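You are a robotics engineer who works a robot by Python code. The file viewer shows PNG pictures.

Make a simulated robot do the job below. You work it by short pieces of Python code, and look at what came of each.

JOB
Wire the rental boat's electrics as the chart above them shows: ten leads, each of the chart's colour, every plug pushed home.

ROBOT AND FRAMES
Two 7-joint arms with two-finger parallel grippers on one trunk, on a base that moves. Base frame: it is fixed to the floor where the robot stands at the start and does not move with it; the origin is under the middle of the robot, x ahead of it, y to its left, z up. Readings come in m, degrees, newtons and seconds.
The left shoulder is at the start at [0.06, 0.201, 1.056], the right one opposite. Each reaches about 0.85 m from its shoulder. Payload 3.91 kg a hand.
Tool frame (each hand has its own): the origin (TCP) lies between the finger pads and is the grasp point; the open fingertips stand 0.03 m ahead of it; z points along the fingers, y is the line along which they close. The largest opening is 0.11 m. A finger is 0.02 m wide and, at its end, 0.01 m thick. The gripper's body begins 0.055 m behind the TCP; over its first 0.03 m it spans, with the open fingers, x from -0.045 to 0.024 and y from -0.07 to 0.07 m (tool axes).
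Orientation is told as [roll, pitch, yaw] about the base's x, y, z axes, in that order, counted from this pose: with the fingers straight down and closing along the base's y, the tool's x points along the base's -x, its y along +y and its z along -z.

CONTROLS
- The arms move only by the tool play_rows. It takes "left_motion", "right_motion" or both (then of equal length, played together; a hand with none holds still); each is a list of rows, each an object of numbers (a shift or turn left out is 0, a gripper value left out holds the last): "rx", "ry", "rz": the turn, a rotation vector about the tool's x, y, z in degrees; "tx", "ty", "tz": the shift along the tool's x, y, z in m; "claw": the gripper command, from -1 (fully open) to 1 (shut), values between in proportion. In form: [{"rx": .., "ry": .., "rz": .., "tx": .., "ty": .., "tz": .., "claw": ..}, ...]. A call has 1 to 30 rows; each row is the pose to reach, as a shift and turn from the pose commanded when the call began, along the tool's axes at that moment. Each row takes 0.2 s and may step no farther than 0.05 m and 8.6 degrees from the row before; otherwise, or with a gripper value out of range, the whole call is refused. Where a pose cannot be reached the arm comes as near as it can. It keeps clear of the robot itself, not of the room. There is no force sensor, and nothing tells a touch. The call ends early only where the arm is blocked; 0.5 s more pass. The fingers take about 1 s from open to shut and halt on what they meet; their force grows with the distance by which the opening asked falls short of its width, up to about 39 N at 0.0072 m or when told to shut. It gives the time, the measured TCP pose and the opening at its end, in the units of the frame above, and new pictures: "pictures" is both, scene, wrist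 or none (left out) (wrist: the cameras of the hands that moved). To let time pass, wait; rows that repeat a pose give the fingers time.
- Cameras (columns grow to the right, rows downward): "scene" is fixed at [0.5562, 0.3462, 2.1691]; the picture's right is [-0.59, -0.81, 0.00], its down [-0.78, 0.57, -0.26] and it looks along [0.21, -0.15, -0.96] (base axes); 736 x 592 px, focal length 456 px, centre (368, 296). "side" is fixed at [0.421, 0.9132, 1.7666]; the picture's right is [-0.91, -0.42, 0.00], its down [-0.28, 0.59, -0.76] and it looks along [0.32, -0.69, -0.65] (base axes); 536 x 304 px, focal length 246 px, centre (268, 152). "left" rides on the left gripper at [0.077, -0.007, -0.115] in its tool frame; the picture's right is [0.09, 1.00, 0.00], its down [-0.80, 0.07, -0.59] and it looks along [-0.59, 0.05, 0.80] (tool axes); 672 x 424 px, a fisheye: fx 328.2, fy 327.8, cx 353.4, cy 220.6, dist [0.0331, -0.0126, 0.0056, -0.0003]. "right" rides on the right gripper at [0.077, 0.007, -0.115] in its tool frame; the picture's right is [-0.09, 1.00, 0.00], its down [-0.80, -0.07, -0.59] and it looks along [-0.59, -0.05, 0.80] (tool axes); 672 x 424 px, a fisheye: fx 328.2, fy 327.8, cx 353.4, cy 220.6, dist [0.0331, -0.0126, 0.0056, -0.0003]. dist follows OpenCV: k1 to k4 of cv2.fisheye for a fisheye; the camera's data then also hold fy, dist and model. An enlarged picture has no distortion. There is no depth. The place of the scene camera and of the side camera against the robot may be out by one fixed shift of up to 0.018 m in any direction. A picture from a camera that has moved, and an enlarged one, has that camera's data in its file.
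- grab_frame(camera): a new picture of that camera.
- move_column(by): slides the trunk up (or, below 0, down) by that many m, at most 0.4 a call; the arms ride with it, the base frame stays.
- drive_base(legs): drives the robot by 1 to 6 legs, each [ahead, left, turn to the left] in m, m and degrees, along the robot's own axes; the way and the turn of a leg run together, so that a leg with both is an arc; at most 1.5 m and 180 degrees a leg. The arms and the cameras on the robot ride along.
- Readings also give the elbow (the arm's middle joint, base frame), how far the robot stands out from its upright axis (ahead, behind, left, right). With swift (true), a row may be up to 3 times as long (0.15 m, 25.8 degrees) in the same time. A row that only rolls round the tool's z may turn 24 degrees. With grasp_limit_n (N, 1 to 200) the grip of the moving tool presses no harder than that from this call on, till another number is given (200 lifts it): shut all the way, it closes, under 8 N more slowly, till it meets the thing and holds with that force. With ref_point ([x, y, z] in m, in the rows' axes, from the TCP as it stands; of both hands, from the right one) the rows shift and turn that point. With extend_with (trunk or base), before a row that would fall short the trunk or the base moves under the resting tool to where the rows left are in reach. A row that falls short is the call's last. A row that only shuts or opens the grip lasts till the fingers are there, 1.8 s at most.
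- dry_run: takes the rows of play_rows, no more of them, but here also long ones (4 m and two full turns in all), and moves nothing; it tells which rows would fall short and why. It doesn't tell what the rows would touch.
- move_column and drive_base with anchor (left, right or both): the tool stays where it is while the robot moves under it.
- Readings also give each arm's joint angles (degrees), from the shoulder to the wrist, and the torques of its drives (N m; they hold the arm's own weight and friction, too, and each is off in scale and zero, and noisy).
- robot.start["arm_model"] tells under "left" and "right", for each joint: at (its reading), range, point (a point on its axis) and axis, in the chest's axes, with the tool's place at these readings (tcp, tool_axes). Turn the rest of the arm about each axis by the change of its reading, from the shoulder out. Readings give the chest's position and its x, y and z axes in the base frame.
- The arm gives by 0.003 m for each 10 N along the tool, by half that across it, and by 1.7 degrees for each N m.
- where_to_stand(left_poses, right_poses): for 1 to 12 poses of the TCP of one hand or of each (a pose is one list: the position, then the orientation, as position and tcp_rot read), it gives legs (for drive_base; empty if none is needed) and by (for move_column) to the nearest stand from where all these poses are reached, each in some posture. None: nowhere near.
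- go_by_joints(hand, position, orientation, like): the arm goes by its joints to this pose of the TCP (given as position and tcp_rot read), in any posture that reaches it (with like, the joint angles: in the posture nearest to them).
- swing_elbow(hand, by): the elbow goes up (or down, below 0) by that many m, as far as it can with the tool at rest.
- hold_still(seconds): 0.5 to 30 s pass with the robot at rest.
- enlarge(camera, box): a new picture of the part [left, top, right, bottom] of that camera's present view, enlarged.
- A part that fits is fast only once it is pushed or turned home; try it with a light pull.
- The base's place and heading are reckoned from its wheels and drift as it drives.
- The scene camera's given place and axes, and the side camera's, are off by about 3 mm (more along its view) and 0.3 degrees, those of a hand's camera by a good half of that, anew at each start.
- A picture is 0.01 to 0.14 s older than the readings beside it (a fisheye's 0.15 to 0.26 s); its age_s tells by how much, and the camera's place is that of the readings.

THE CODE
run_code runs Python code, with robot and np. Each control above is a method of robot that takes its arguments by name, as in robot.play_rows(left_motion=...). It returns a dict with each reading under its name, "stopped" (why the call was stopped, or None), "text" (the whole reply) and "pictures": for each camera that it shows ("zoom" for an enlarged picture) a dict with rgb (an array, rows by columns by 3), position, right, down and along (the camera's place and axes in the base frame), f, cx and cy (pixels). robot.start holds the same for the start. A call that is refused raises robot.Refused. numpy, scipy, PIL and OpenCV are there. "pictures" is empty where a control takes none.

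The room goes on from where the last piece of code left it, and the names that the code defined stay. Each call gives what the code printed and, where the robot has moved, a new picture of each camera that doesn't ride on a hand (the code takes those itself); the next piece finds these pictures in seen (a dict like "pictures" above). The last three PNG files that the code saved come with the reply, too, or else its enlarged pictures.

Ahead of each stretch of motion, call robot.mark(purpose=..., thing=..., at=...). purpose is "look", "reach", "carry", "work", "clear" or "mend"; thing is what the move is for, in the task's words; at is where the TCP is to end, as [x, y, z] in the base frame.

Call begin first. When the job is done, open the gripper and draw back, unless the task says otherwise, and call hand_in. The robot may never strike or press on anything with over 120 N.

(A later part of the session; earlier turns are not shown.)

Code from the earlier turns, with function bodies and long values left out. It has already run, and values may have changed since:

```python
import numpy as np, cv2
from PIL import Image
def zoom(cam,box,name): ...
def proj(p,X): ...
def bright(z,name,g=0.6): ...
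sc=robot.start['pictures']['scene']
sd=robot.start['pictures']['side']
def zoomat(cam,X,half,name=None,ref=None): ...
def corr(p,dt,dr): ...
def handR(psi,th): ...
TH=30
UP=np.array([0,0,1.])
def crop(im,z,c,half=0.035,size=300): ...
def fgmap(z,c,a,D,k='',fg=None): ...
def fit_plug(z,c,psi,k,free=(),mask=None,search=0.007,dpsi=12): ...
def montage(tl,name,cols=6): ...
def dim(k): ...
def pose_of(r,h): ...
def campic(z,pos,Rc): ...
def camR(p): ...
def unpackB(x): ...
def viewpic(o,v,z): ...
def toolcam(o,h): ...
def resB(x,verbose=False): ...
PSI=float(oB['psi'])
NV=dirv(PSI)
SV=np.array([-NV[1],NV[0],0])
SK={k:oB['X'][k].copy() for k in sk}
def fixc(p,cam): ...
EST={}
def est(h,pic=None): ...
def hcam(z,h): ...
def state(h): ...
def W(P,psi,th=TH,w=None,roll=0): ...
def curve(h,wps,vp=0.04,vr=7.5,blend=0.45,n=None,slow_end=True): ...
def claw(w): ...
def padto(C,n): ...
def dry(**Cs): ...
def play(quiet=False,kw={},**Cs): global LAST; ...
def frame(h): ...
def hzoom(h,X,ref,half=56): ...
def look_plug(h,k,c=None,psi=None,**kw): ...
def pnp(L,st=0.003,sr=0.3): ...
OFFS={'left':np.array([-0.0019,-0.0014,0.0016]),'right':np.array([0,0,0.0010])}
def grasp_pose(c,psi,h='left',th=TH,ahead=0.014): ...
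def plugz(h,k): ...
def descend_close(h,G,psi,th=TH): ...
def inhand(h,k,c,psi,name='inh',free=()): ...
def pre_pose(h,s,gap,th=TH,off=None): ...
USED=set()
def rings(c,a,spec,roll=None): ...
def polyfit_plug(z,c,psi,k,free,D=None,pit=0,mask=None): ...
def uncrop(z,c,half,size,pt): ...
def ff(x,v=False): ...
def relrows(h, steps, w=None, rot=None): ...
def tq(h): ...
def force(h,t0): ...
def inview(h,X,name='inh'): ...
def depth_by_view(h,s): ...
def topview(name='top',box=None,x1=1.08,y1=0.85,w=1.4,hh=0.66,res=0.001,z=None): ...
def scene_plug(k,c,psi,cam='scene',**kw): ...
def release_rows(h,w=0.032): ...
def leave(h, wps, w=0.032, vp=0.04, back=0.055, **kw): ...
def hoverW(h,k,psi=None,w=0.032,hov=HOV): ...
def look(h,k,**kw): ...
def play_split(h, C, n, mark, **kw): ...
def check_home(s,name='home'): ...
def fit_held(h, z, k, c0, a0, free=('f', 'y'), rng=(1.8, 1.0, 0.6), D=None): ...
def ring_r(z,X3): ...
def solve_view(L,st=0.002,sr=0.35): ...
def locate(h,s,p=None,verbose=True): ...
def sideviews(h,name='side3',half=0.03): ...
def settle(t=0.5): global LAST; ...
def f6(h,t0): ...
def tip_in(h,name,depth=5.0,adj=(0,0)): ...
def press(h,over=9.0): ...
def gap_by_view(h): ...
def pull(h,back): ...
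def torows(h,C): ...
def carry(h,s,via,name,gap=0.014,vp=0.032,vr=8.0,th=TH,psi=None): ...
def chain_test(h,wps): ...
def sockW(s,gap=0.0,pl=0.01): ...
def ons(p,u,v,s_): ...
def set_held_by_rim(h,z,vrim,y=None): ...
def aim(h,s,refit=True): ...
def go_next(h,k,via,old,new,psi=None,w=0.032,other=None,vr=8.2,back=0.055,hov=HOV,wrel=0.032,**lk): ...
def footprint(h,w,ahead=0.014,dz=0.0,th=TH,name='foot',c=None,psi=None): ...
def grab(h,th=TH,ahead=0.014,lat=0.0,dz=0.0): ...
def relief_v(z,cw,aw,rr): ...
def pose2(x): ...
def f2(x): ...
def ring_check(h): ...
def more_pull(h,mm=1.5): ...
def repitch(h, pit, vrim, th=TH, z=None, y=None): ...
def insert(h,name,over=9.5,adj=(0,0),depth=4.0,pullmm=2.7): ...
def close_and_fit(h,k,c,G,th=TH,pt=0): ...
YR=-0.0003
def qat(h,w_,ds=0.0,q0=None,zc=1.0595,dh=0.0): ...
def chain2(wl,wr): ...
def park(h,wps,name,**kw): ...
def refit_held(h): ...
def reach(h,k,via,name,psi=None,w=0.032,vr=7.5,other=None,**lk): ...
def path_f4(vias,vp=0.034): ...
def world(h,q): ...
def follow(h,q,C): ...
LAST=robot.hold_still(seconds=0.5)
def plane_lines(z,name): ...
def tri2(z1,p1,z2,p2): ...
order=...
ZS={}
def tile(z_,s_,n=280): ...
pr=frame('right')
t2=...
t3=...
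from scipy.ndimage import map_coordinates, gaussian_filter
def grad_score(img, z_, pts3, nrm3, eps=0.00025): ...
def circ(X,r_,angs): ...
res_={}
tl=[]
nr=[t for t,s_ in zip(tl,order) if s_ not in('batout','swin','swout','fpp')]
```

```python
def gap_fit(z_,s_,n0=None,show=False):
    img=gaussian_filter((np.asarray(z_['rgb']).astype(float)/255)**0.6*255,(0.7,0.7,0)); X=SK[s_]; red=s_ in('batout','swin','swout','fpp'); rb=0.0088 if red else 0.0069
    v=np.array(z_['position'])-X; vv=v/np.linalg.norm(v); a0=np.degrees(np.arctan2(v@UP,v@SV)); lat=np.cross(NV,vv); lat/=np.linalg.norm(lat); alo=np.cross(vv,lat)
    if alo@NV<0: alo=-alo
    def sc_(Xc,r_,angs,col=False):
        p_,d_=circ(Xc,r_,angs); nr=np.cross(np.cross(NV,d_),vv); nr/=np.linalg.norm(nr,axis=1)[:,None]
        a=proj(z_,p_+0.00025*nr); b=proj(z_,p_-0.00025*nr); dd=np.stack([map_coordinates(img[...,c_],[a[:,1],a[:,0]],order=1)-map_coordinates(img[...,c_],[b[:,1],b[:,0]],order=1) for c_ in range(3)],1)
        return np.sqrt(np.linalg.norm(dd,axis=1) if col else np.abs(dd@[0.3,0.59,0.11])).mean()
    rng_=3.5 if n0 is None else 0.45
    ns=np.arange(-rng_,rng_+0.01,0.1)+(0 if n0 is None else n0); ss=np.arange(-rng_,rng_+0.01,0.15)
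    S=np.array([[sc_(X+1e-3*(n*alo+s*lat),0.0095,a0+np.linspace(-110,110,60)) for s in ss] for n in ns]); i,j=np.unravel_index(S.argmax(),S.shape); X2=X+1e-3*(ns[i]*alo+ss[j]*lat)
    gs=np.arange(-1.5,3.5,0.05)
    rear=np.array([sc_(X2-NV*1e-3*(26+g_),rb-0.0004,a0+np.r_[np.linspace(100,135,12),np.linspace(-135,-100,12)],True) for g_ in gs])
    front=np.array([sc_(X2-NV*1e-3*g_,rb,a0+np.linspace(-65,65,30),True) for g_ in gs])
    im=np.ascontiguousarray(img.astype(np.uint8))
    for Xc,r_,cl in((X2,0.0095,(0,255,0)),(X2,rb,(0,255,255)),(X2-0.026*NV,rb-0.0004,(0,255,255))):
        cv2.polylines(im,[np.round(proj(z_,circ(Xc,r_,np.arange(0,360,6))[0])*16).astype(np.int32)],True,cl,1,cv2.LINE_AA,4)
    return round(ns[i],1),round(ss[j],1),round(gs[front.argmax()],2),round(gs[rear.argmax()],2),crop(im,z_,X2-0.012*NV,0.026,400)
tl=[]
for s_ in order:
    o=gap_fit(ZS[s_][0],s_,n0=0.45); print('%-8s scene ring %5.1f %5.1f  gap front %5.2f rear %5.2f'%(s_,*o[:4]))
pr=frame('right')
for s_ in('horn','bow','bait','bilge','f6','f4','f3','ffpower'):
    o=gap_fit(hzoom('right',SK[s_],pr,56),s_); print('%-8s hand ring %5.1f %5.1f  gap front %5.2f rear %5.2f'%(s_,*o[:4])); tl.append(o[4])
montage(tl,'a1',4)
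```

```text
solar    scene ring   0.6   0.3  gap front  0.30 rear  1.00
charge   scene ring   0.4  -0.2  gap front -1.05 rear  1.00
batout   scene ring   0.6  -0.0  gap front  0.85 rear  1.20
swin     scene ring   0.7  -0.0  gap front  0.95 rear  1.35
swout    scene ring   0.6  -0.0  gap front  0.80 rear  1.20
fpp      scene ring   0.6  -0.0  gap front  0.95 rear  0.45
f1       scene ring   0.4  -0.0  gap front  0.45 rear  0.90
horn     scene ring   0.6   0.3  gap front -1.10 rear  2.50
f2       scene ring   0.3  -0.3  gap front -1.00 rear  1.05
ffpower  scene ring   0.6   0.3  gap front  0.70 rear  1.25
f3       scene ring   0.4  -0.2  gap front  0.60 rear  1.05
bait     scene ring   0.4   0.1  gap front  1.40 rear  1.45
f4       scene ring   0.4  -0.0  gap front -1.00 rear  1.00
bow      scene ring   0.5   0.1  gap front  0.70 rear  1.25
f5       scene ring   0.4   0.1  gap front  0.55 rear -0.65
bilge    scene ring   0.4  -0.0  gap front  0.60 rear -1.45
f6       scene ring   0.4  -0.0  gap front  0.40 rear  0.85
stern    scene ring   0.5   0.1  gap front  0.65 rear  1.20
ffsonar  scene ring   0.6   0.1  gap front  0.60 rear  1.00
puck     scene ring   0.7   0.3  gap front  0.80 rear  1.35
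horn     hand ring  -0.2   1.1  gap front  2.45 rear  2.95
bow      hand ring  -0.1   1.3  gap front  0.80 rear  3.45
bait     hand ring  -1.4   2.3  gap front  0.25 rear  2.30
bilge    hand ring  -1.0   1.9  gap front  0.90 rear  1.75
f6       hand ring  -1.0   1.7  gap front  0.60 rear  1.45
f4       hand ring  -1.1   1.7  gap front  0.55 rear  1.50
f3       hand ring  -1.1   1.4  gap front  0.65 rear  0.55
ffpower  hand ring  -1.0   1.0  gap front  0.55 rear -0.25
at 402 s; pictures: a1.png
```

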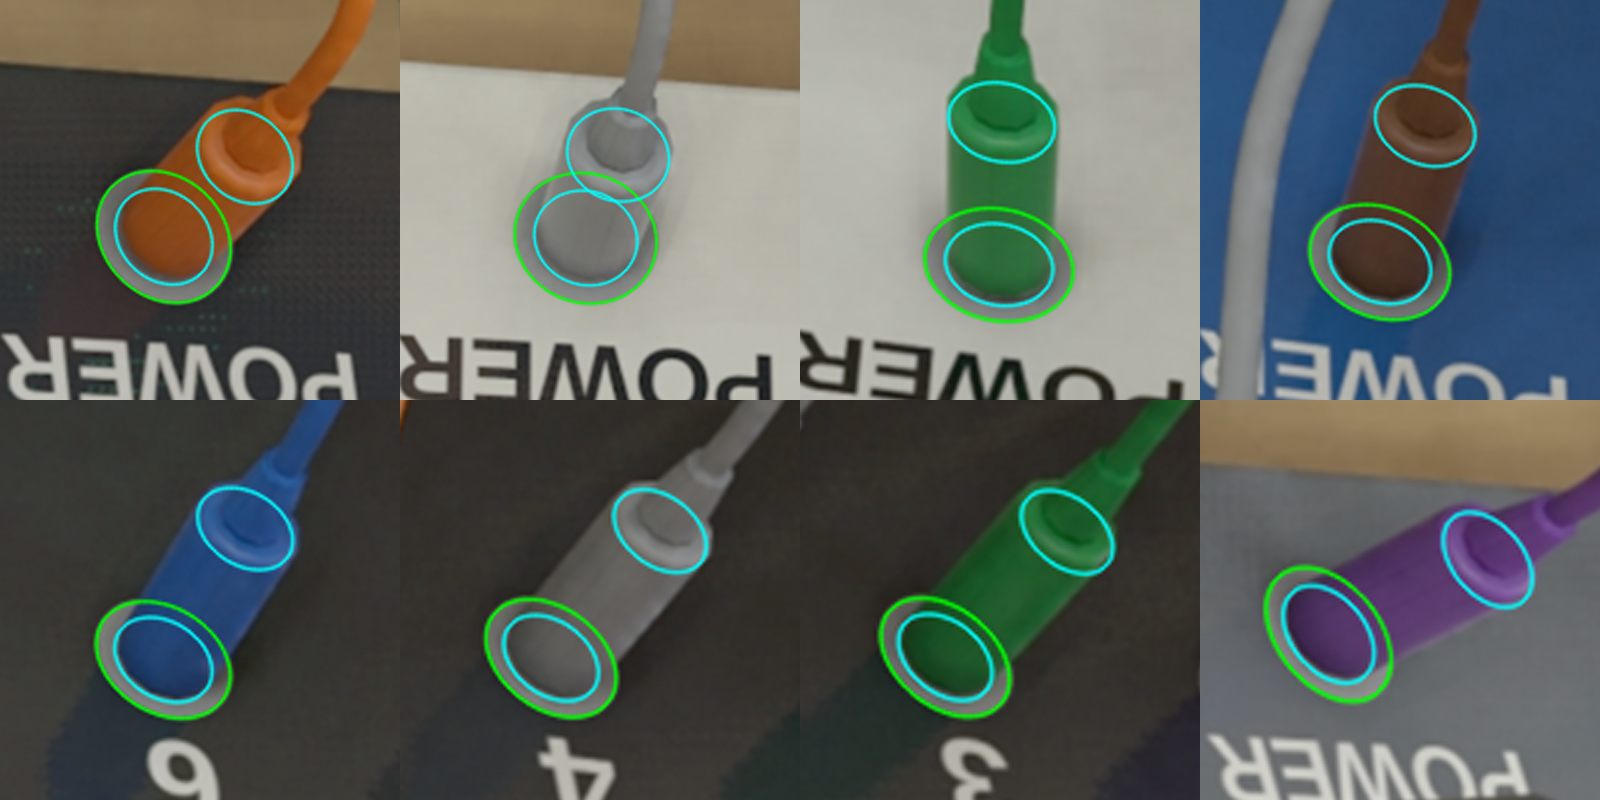

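```python
def ring_pos(h,s_,rng_=4.0):
    p=frame(h); X=SK[s_]+OFFS[h]; z_=hzoom(h,X,p,70); img=gaussian_filter((np.asarray(z_['rgb']).astype(float)/255)**0.6*255,(0.8,0.8,0))
    v=np.array(z_['position'])-X; vv=v/np.linalg.norm(v); a0=np.degrees(np.arctan2(v@UP,v@SV))
    def sc_(Xc):
        p_,d_=circ(Xc,0.0095,a0+np.linspace(-110,110,60)); nr=np.cross(np.cross(NV,d_),vv); nr/=np.linalg.norm(nr,axis=1)[:,None]
        a=proj(z_,p_+0.0002*nr); b=proj(z_,p_-0.0002*nr); dd=np.stack([map_coordinates(img[...,c_],[a[:,1],a[:,0]],order=1)-map_coordinates(img[...,c_],[b[:,1],b[:,0]],order=1) for c_ in range(3)],1)
        return np.sqrt(np.abs(dd@[0.3,0.59,0.11])).mean()
    gs=np.arange(-rng_,rng_+0.01,0.15); S=np.array([[sc_(X+1e-3*(a*SV+b*UP)) for b in gs] for a in gs]); i,j=np.unravel_index(S.argmax(),S.shape); X2=X+1e-3*(gs[i]*SV+gs[j]*UP)
    im=np.ascontiguousarray(img.astype(np.uint8)); cv2.polylines(im,[np.round(proj(z_,circ(X2,0.0095,np.arange(0,360,6))[0])*16).astype(np.int32)],True,(0,255,0),1,cv2.LINE_AA,4)
    Image.fromarray(np.hstack([np.vstack([p['rgb'],np.zeros((672-424,672,3),np.uint8)]),im])).save('ring.png'); print(s_,'ring shift s,z mm',gs[i].round(1),gs[j].round(1)); return X2
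def seatG(h,s_,gap,Xs=None):
    Xs=SK[s_]+OFFS[h] if Xs is None else Xs
    return Xs-(0.0275+gap)*NV+0.0236*UP-YR*SV
ZT=handR(PSI,TH)[:,2]
G=seatG('right','horn',0.0013); pre=G-0.05*ZT
C=curve('right',[W(pre-0.07*NV+[0,-0.01,0.03],PSI+3,30,0.036),W(pre,PSI,30,0.032)],vp=0.035)
if 'every row' in dry(right=np.vstack([C,W(G,PSI,30,0.032)[None],W(G+0.012*NV,PSI,30,0.032)[None]]))['text']:
    robot.mark(purpose='mend',thing='orange lead, plug in BOAT HORN, 1.3 mm proud',at=[float(v) for v in G])
    play(right=C); settle(); XS=ring_pos('right','horn')
```

```text
dry 13 rows: every row is in reach
right 11 rows; at [ 0.9646 -0.0668  1.1404] [ 6.1 30.4  0.3] off mm [-2.3  1.2  2.8] grip 0.0319 q [-27.4, 39.4, -32.7, 59.6, -0.6, 55.5, 1.6]
horn ring shift s,z mm 0.3 1.1
at 407 s; pictures: scene, side, ring.png
```

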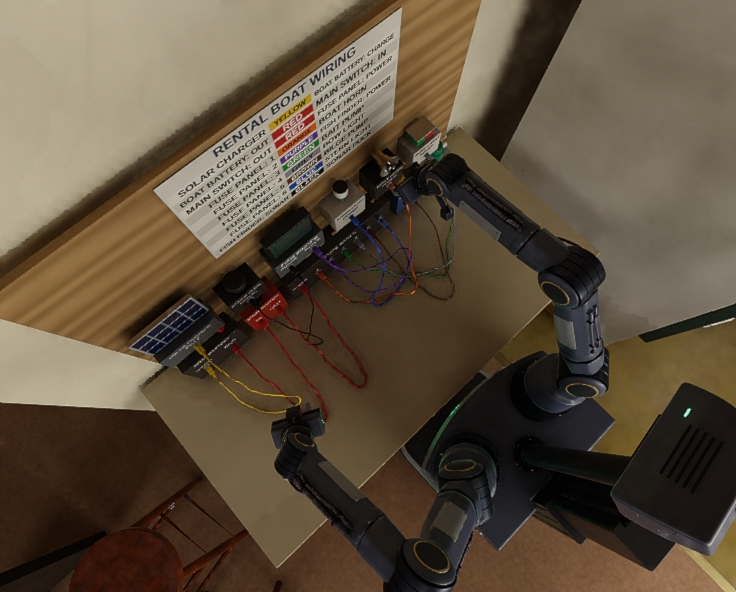

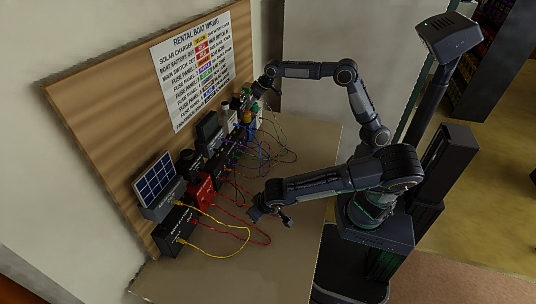

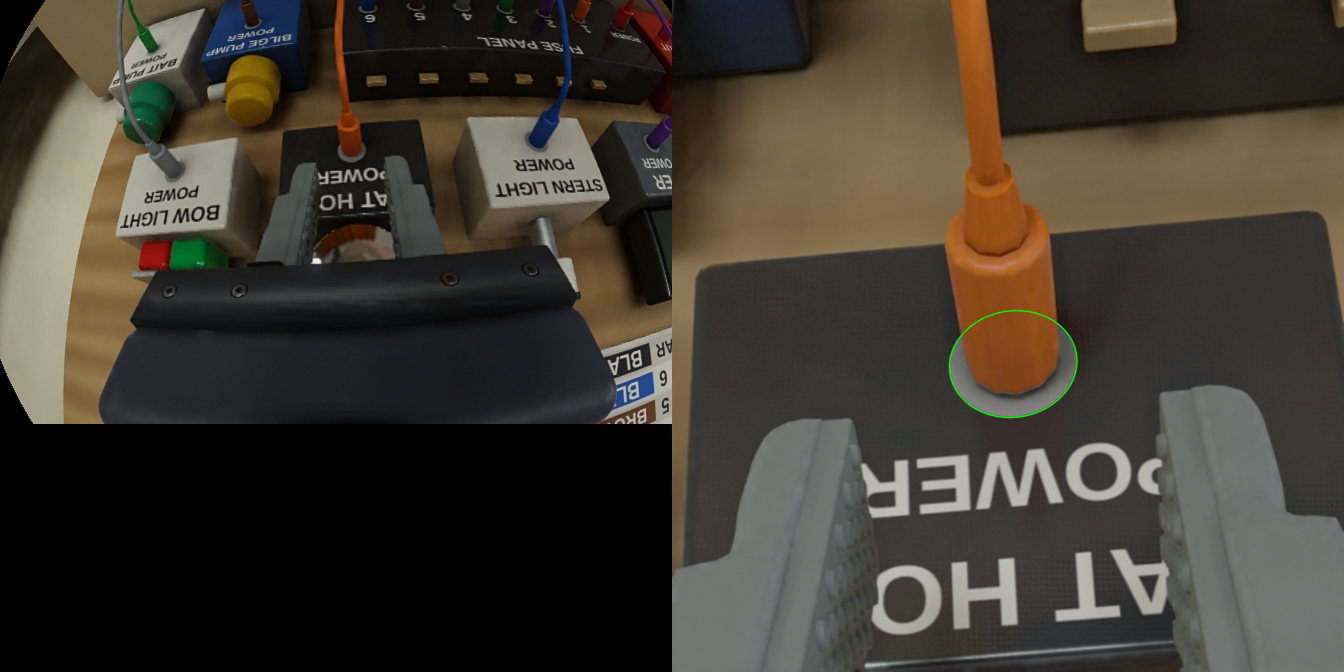

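```python
def to_grip(h,s_,gap,XS):
    G=seatG(h,s_,gap,XS); C=curve(h,[W(G,PSI,30,0.032)],vp=0.018); play(**{h:C}); settle()
    X3=ring_pos(h,s_); P,R=EST[h]; d=np.array([NV,SV,UP])@(seatG(h,s_,gap,X3)-P)*1000; print('grip - TCP (n,s,z) mm',d.round(1)); return d
d=to_grip('right','horn',0.0013,XS-0.0004*UP)
```

```text
right 5 rows; at [ 0.9918 -0.0642  1.0969] [ 6.1 29.6  0.1] off mm [0.1 0.8 1.9] grip 0.0319 q [-23.2, 45.3, -30.8, 56.5, 1.1, 52.9, 0.7]
horn ring shift s,z mm 0.3 0.3
grip - TCP (n,s,z) mm [ 0.6 -0.5 -1.4]
at 409 s; pictures: scene, side, ring.png
```

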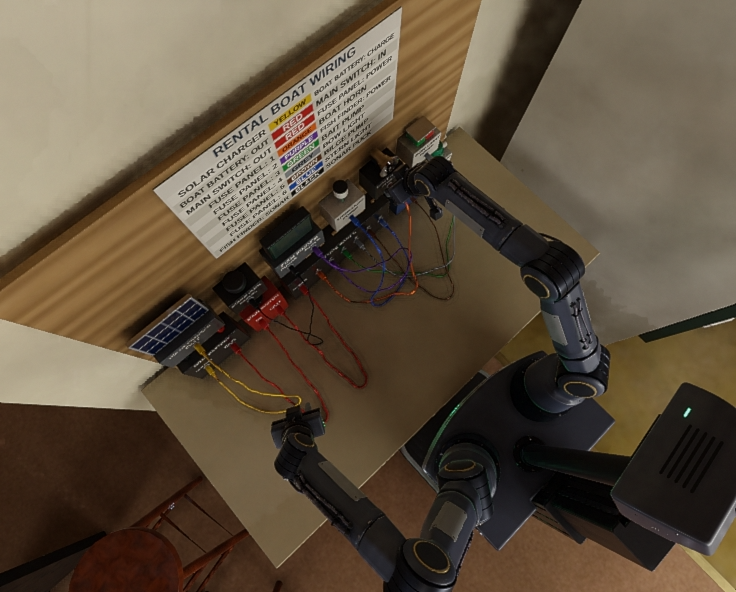

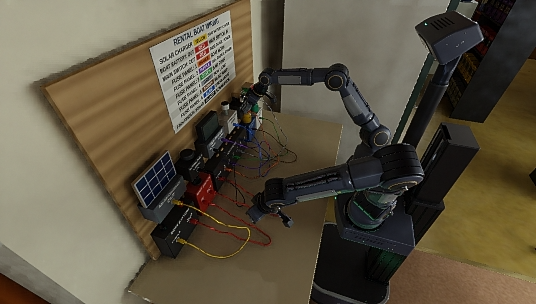

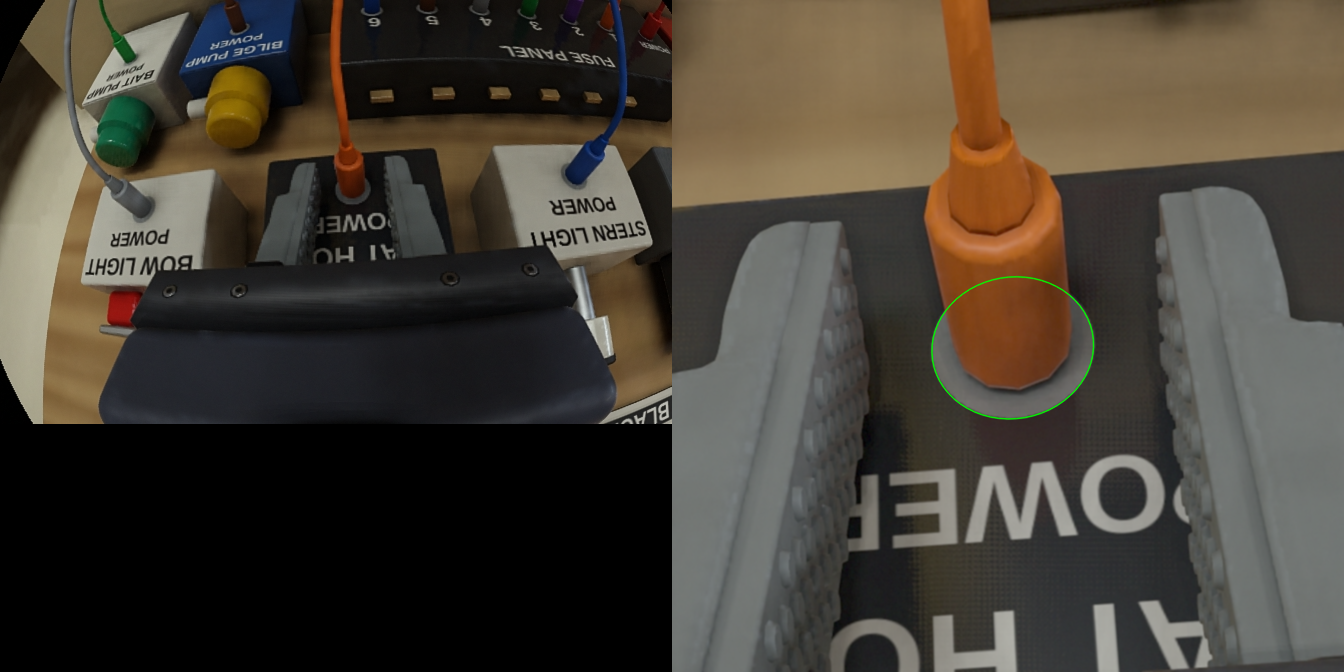

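```python
def repress(h,s_,d,name,over=9.5,back=9.5):
    a,b,c=0.0,d[1],d[2]
    play(quiet=True,**{h:relrows(h,[(a,b,c,0.032),(a,b,c,0.0)])}); settle(); t0=tq(h); print('grip',LAST[h+'_grip_width'])
    o0=gap_fit(fixc(zoomat('side',SK[s_],44,None,fixc(sd,'side')),'side'),s_)
    P,R=EST[h]; robot.mark(purpose='work',thing=name,at=[float(v) for v in P+0.001*NV])
    play(quiet=True,**{h:relrows(h,[(over*f_,0,0) for f_ in(0.3,0.65,0.9,1.0)])}); print('press',force(h,t0).round(1),(tq(h)-t0).round(2),state(h)[4].round(1))
    play(quiet=True,**{h:relrows(h,[(-back*f_,0,0) for f_ in(0.45,0.8,0.95,1.0)])}); print('back',force(h,t0).round(1),(tq(h)-t0).round(2),state(h)[4].round(1))
    return t0
def seat_pic(h,s_,name):
    p=frame(h); z_=hzoom(h,SK[s_]+OFFS[h],p,56); return ((np.asarray(z_['rgb'])/255.)**0.6*255).astype(np.uint8)
im0=seat_pic('right','horn','x')
t0=repress('right','horn',d,'orange lead, plug in BOAT HORN')
im1=seat_pic('right','horn','x'); Image.fromarray(np.hstack([im0,im1])).save('seat.png'); check_home('horn')
```

```text
grip 0.0125
press [25.5 -1.   2.7] [ 0.67 -1.06 -0.61 -6.46 -0.11 -4.88 -0.07] 28.0
back [-4.5 -0.3 -1.8] [ 0.41  0.62 -0.02  2.09 -0.08  0.49 -0.04] 29.8
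at 412 s; pictures: scene, side, seat.png, home.png
```

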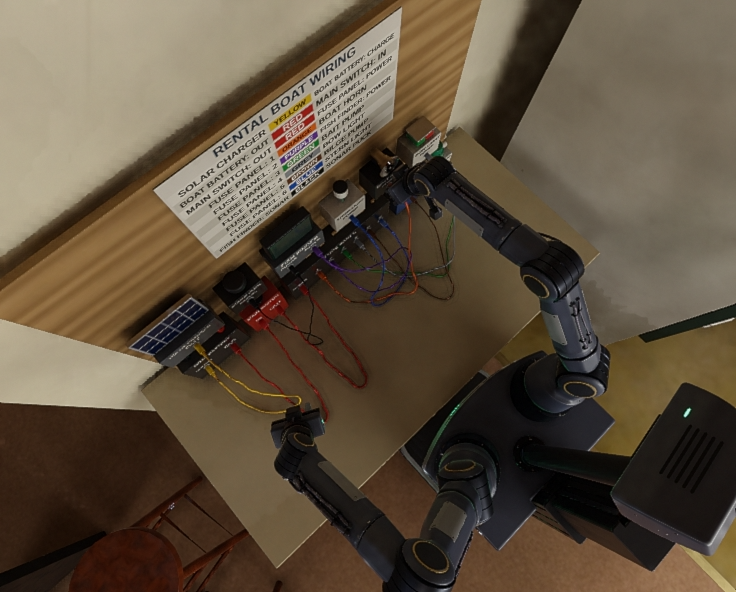

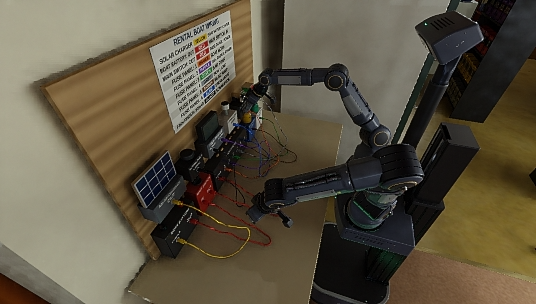

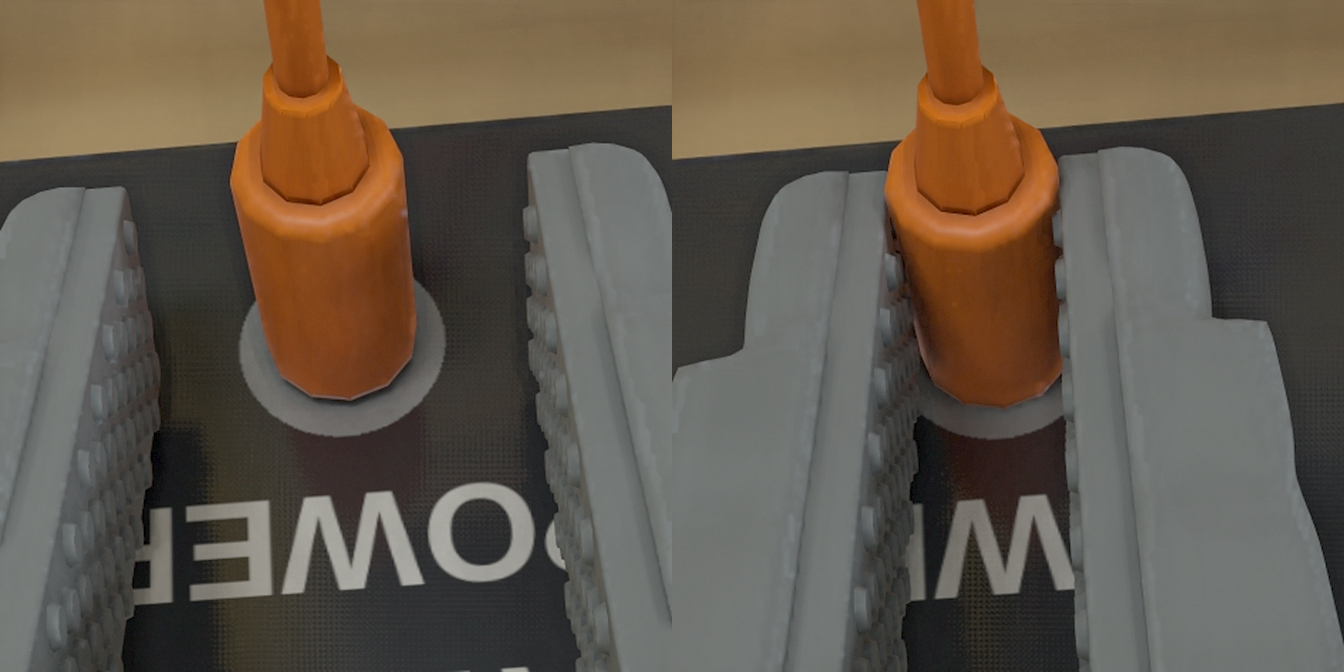

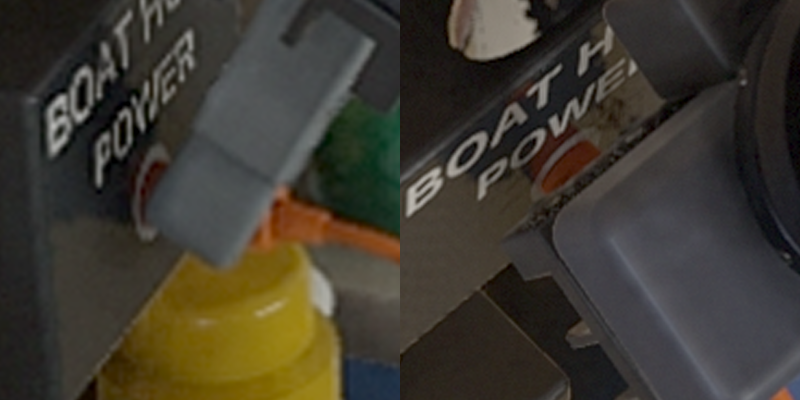

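```python
G=seatG('right','bait',0.0007); Xb=SK['bait']+OFFS['right']
def bz(n,s,z): p_=Xb+n*NV+s*SV; p_[2]=z; return p_
pre=G-0.028*NV+0.028*UP
C=leave('right',[W(bz(-0.17,0.10,1.15),PSI),W(bz(-0.16,-0.025,1.04),PSI),W(bz(-0.105,-0.008,0.965),PSI),W(pre,PSI,30,0.032)],vp=0.036)
if 'every row' in dry(right=np.vstack([C[1:],W(G,PSI,30,0.032)[None],W(G+0.012*NV,PSI,30,0.032)[None]]))['text']:
    P,R=EST['right']; robot.mark(purpose='clear',thing='orange lead, plug in BOAT HORN',at=[float(v) for v in P-R[:,2]*0.055]); play(quiet=True,right=C[:1])
    robot.mark(purpose='mend',thing='green lead, plug in BAIT PUMP, 0.7 mm proud',at=[float(v) for v in G])
    play(right=C[1:]); settle(); XS=ring_pos('right','bait')
    o=gap_fit(fixc(zoomat('scene',SK['horn'],61,None,fixc(sc,'scene')),'scene'),'horn',n0=0.45); print('horn',o[:4]); check_home('horn'); zoom('scene',[385,110,505,210],'a1')
```

```text
dry 18 rows: every row is in reach
right 16 rows; at [ 0.9887 -0.2883  0.9424] [ 6.1 29.9  0.1] off mm [ 0.9 -1.6  0.1] grip 0.0327 q [6.2, 47.5, -25.7, 65.1, 19.6, 35.8, -35.7]
bait ring shift s,z mm -1.2 0.2
horn (np.float64(0.6), np.float64(0.3), np.float64(-1.05), np.float64(1.3))
at 418 s; pictures: scene, side, ring.png, home.png, a1.png
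```

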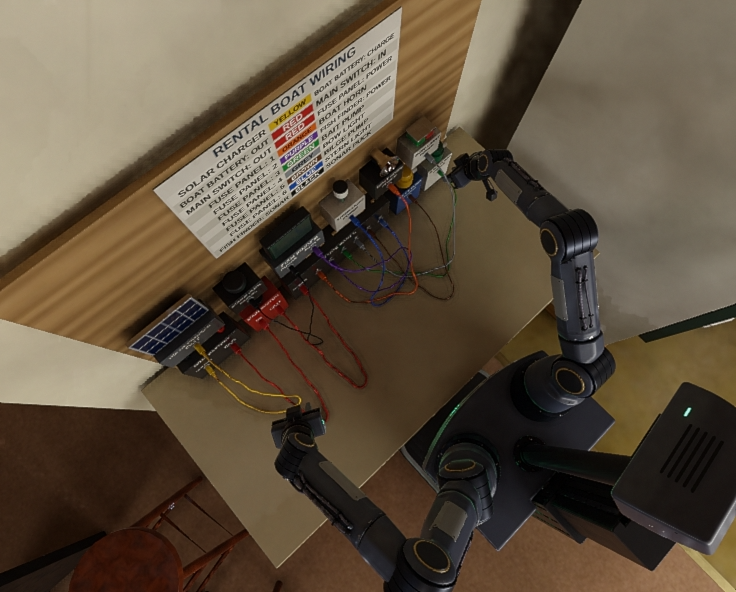

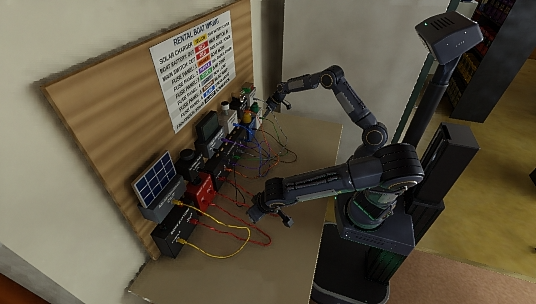

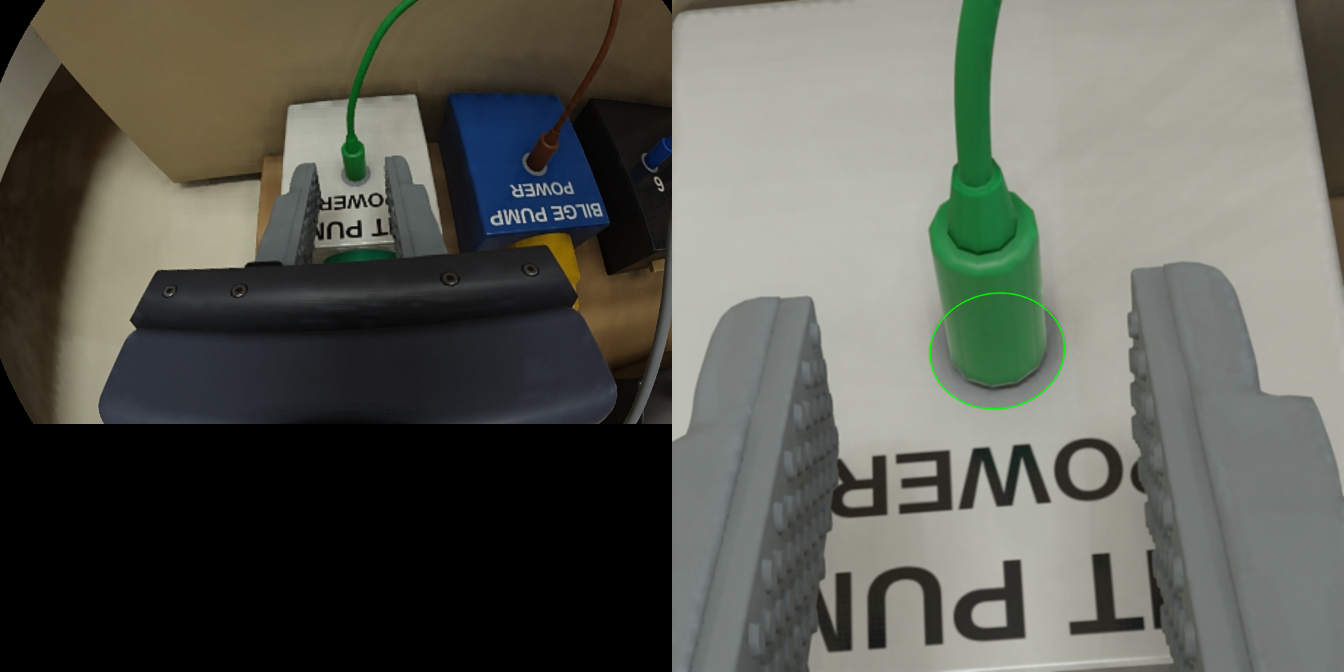

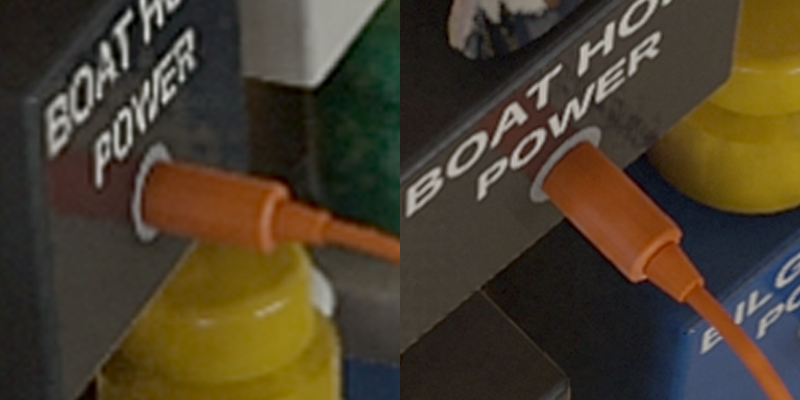

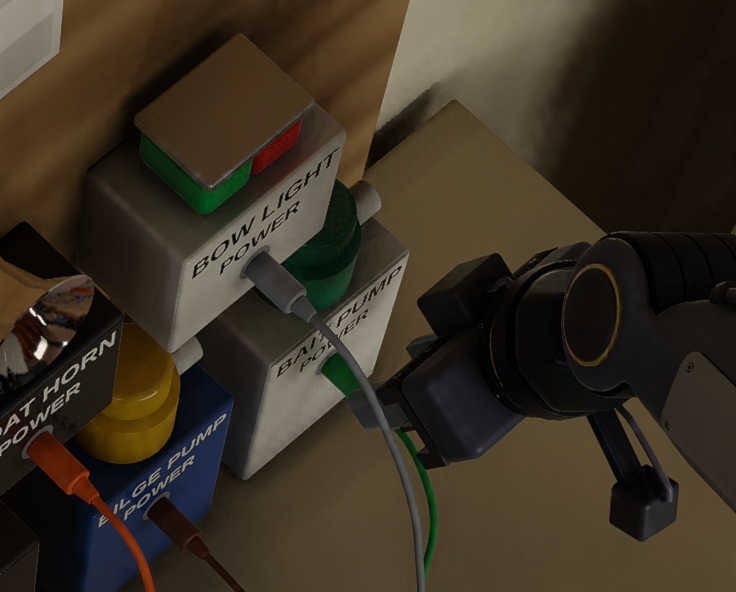

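```python
d=to_grip('right','bait',0.0007,XS)
```

```text
right 4 rows; at [ 1.0156 -0.2837  0.9157] [ 6.1 29.9  0.1] off mm [-0.2  1.2  1.2] grip 0.0327 q [8.0, 54.3, -25.0, 56.9, 20.0, 37.1, -34.2]
bait ring shift s,z mm -0.4 0.2
grip - TCP (n,s,z) mm [-0.5 -0.4 -0.6]
at 419 s; pictures: scene, side, ring.png
```

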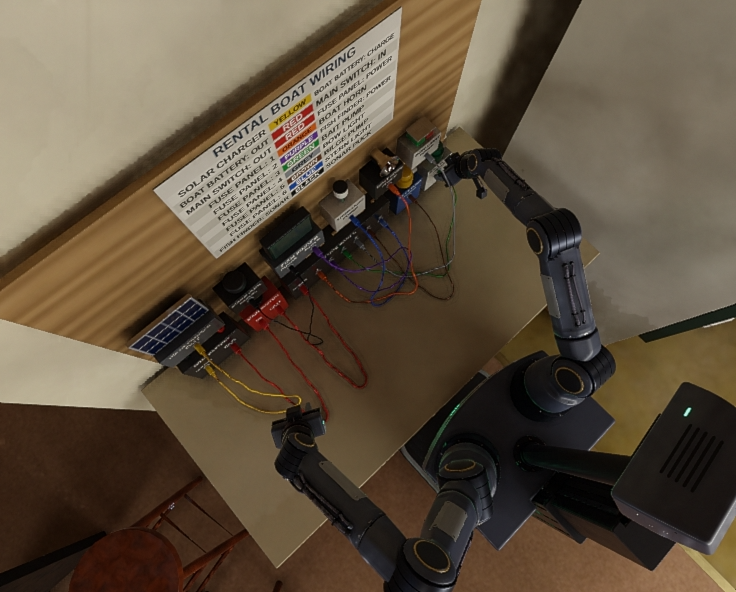

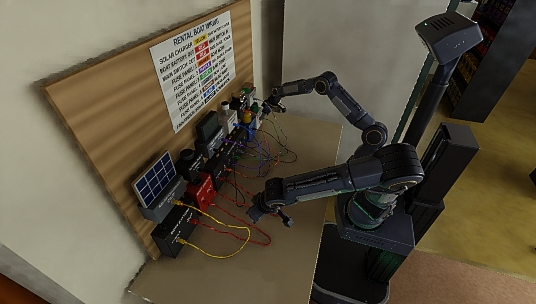

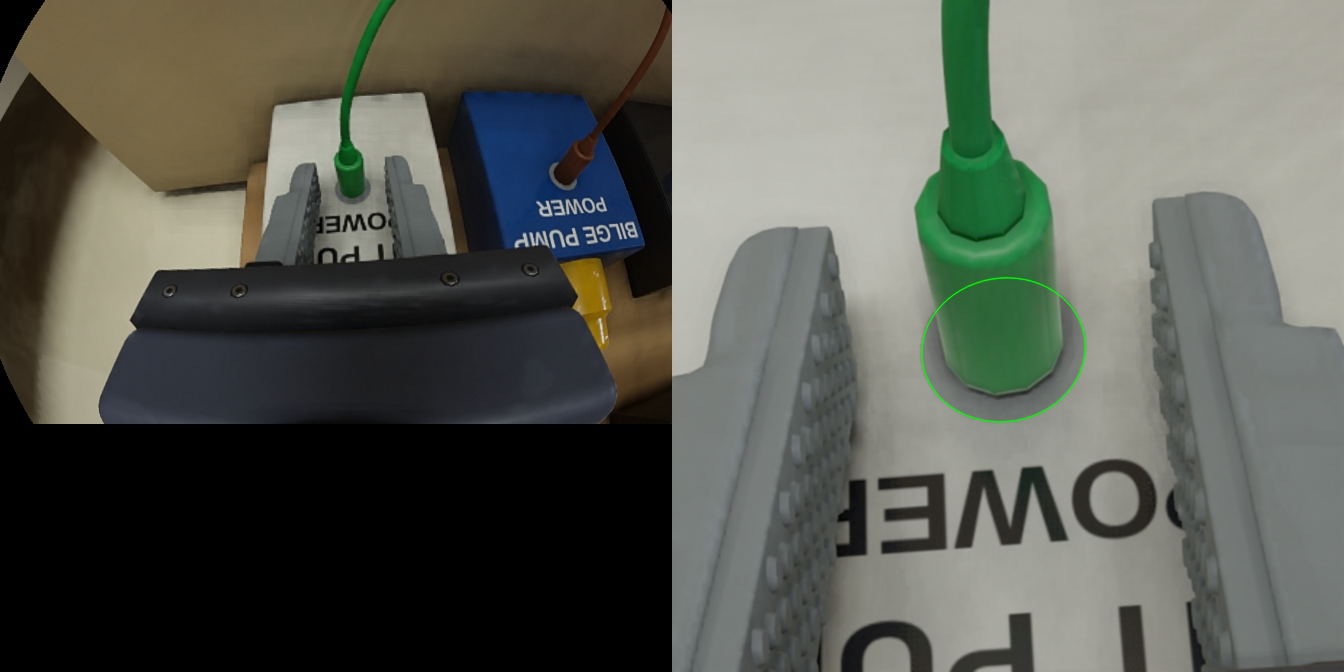

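```python
im0=seat_pic('right','bait','x')
t0=repress('right','bait',d,'green lead, plug in BAIT PUMP',over=9.0,back=9.4)
im1=seat_pic('right','bait','x'); Image.fromarray(np.hstack([im0,im1])).save('seat.png'); check_home('bait')
```

```text
grip 0.0126
press [19.8 -4.  -2.8] [-1.91 -0.35  0.81 -5.29  0.93 -2.93  0.02] 29.0
back [-6.1  0.4  0.9] [ 1.26 -0.15 -0.35  1.57 -0.17  0.78 -0.12] 30.4
at 423 s; pictures: scene, side, seat.png, home.png
```

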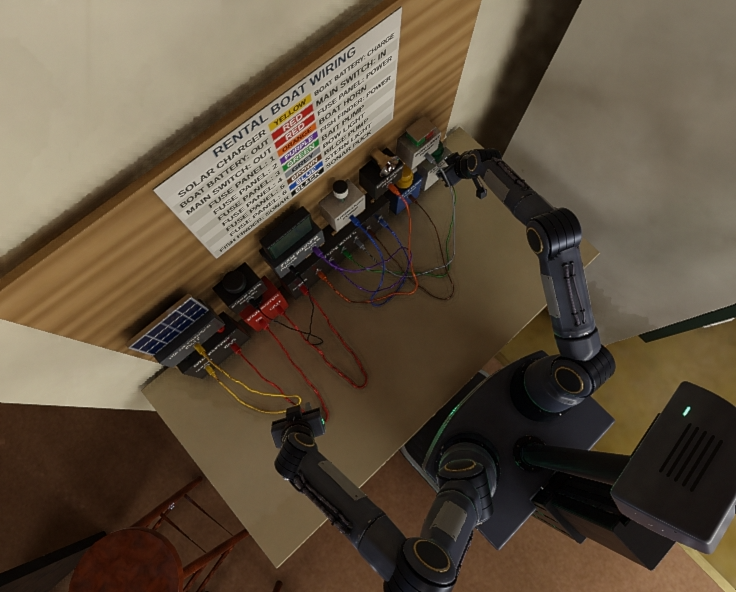

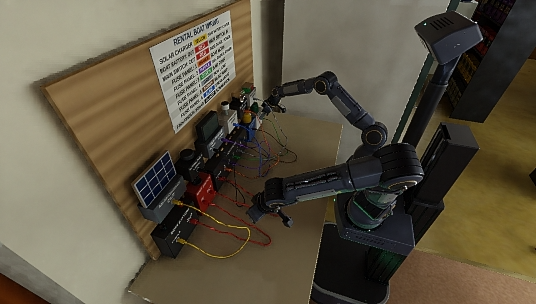

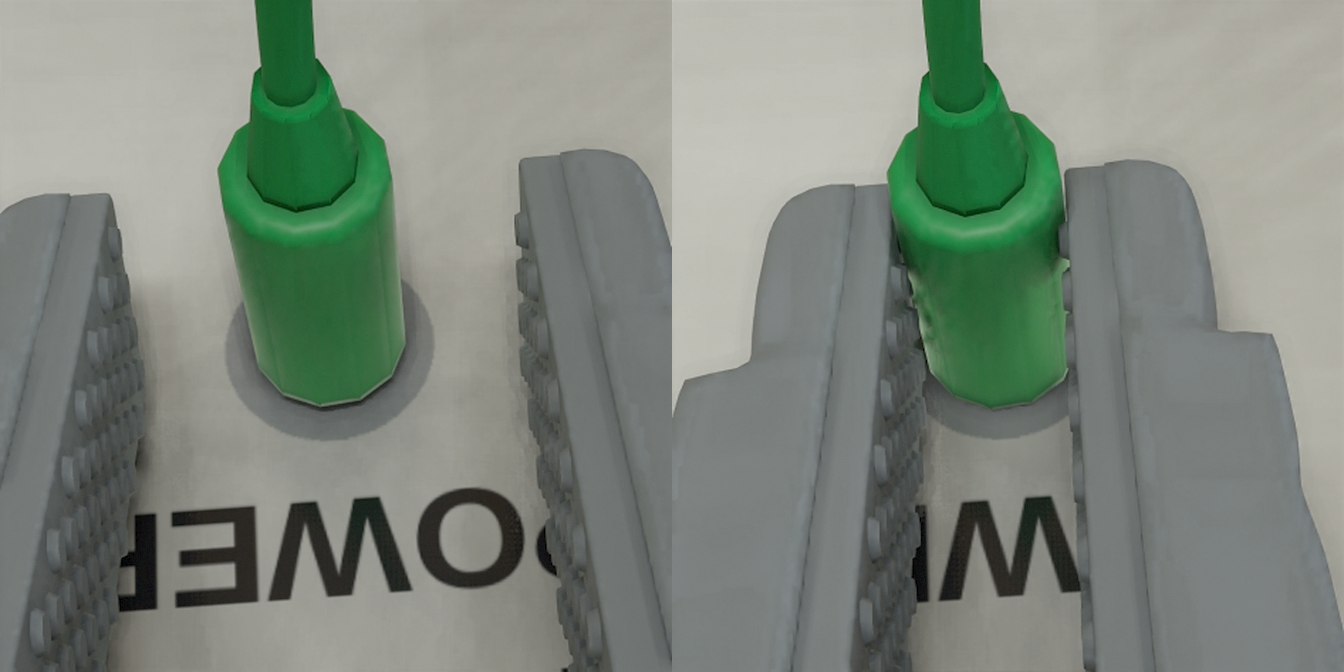

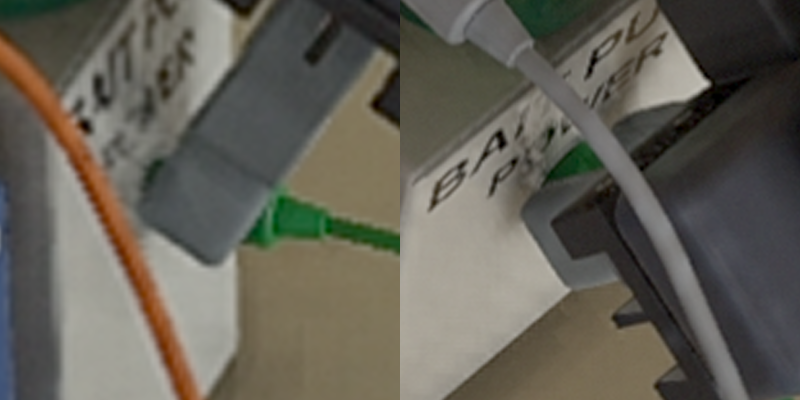

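```python
h='right'; P,R=EST[h]; END=W([0.74,-0.32,1.14],15,30,0.08)
robot.mark(purpose='clear',thing='green lead, plug in BAIT PUMP',at=[float(v) for v in END[:3]])
play(quiet=True,right=relrows(h,[(0.9,0,0,0.0),(0.9,0,0,0.032)]))
P,R=EST[h]
C=curve(h,[W(P-0.028*NV+0.032*UP,PSI,30,0.032),W(bz(-0.11,-0.012,0.975),PSI,30,0.034),W(bz(-0.20,-0.035,1.05),PSI+3,30,0.05),END],vp=0.035)
if 'every row' in dry(right=C)['text']:
    play(right=C); settle(1.0)
    for s_ in order:
        ZS[s_]=(fixc(zoomat('scene',SK[s_],61,None,fixc(sc,'scene')),'scene'),fixc(zoomat('side',SK[s_],44,None,fixc(sd,'side')),'side'))
        o=gap_fit(ZS[s_][0],s_,n0=0.45); print('%-8s front %5.2f rear %5.2f'%(s_,o[2]-o[0],o[3]-o[0]))
    montage([tile(ZS[s_][0],s_) for s_ in order],'all_scene',5); montage([tile(ZS[s_][1],s_) for s_ in order],'all_side',5)
    zc1=zoom('scene',[130,0,480,281],'chart'); bright(zc1,'chart')
```

```text
dry 12 rows: every row is in reach
right 12 rows; at [ 0.7417 -0.3209  1.142 ] [15.3 29.8  0.2] off mm [ 1.7 -0.9  2. ] grip 0.0825 q [-1.7, -5.1, -26.2, 97.0, -2.4, 54.9, -38.3]
solar    front -0.30 rear  0.40
charge   front -1.45 rear  0.60
batout   front  0.25 rear  0.60
swin     front  0.25 rear  0.60
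swout    front  0.20 rear  0.60
fpp      front  0.35 rear -0.20
f1       front  0.00 rear  0.50
horn     front -1.65 rear  0.70
f2       front -1.30 rear  0.75
ffpower  front  0.10 rear  0.65
f3       front  0.20 rear  0.65
bait     front  0.10 rear  0.25
f4       front -1.40 rear  0.60
bow      front  0.15 rear  0.75
f5       front  0.15 rear  0.80
bilge    front  0.15 rear -1.90
f6       front  0.05 rear  0.50
stern    front  0.15 rear  0.70
ffsonar  front  0.00 rear  0.40
puck     front  0.10 rear  0.70
at 428 s; pictures: scene, side, all_scene.png, all_side.png, chart.png
```

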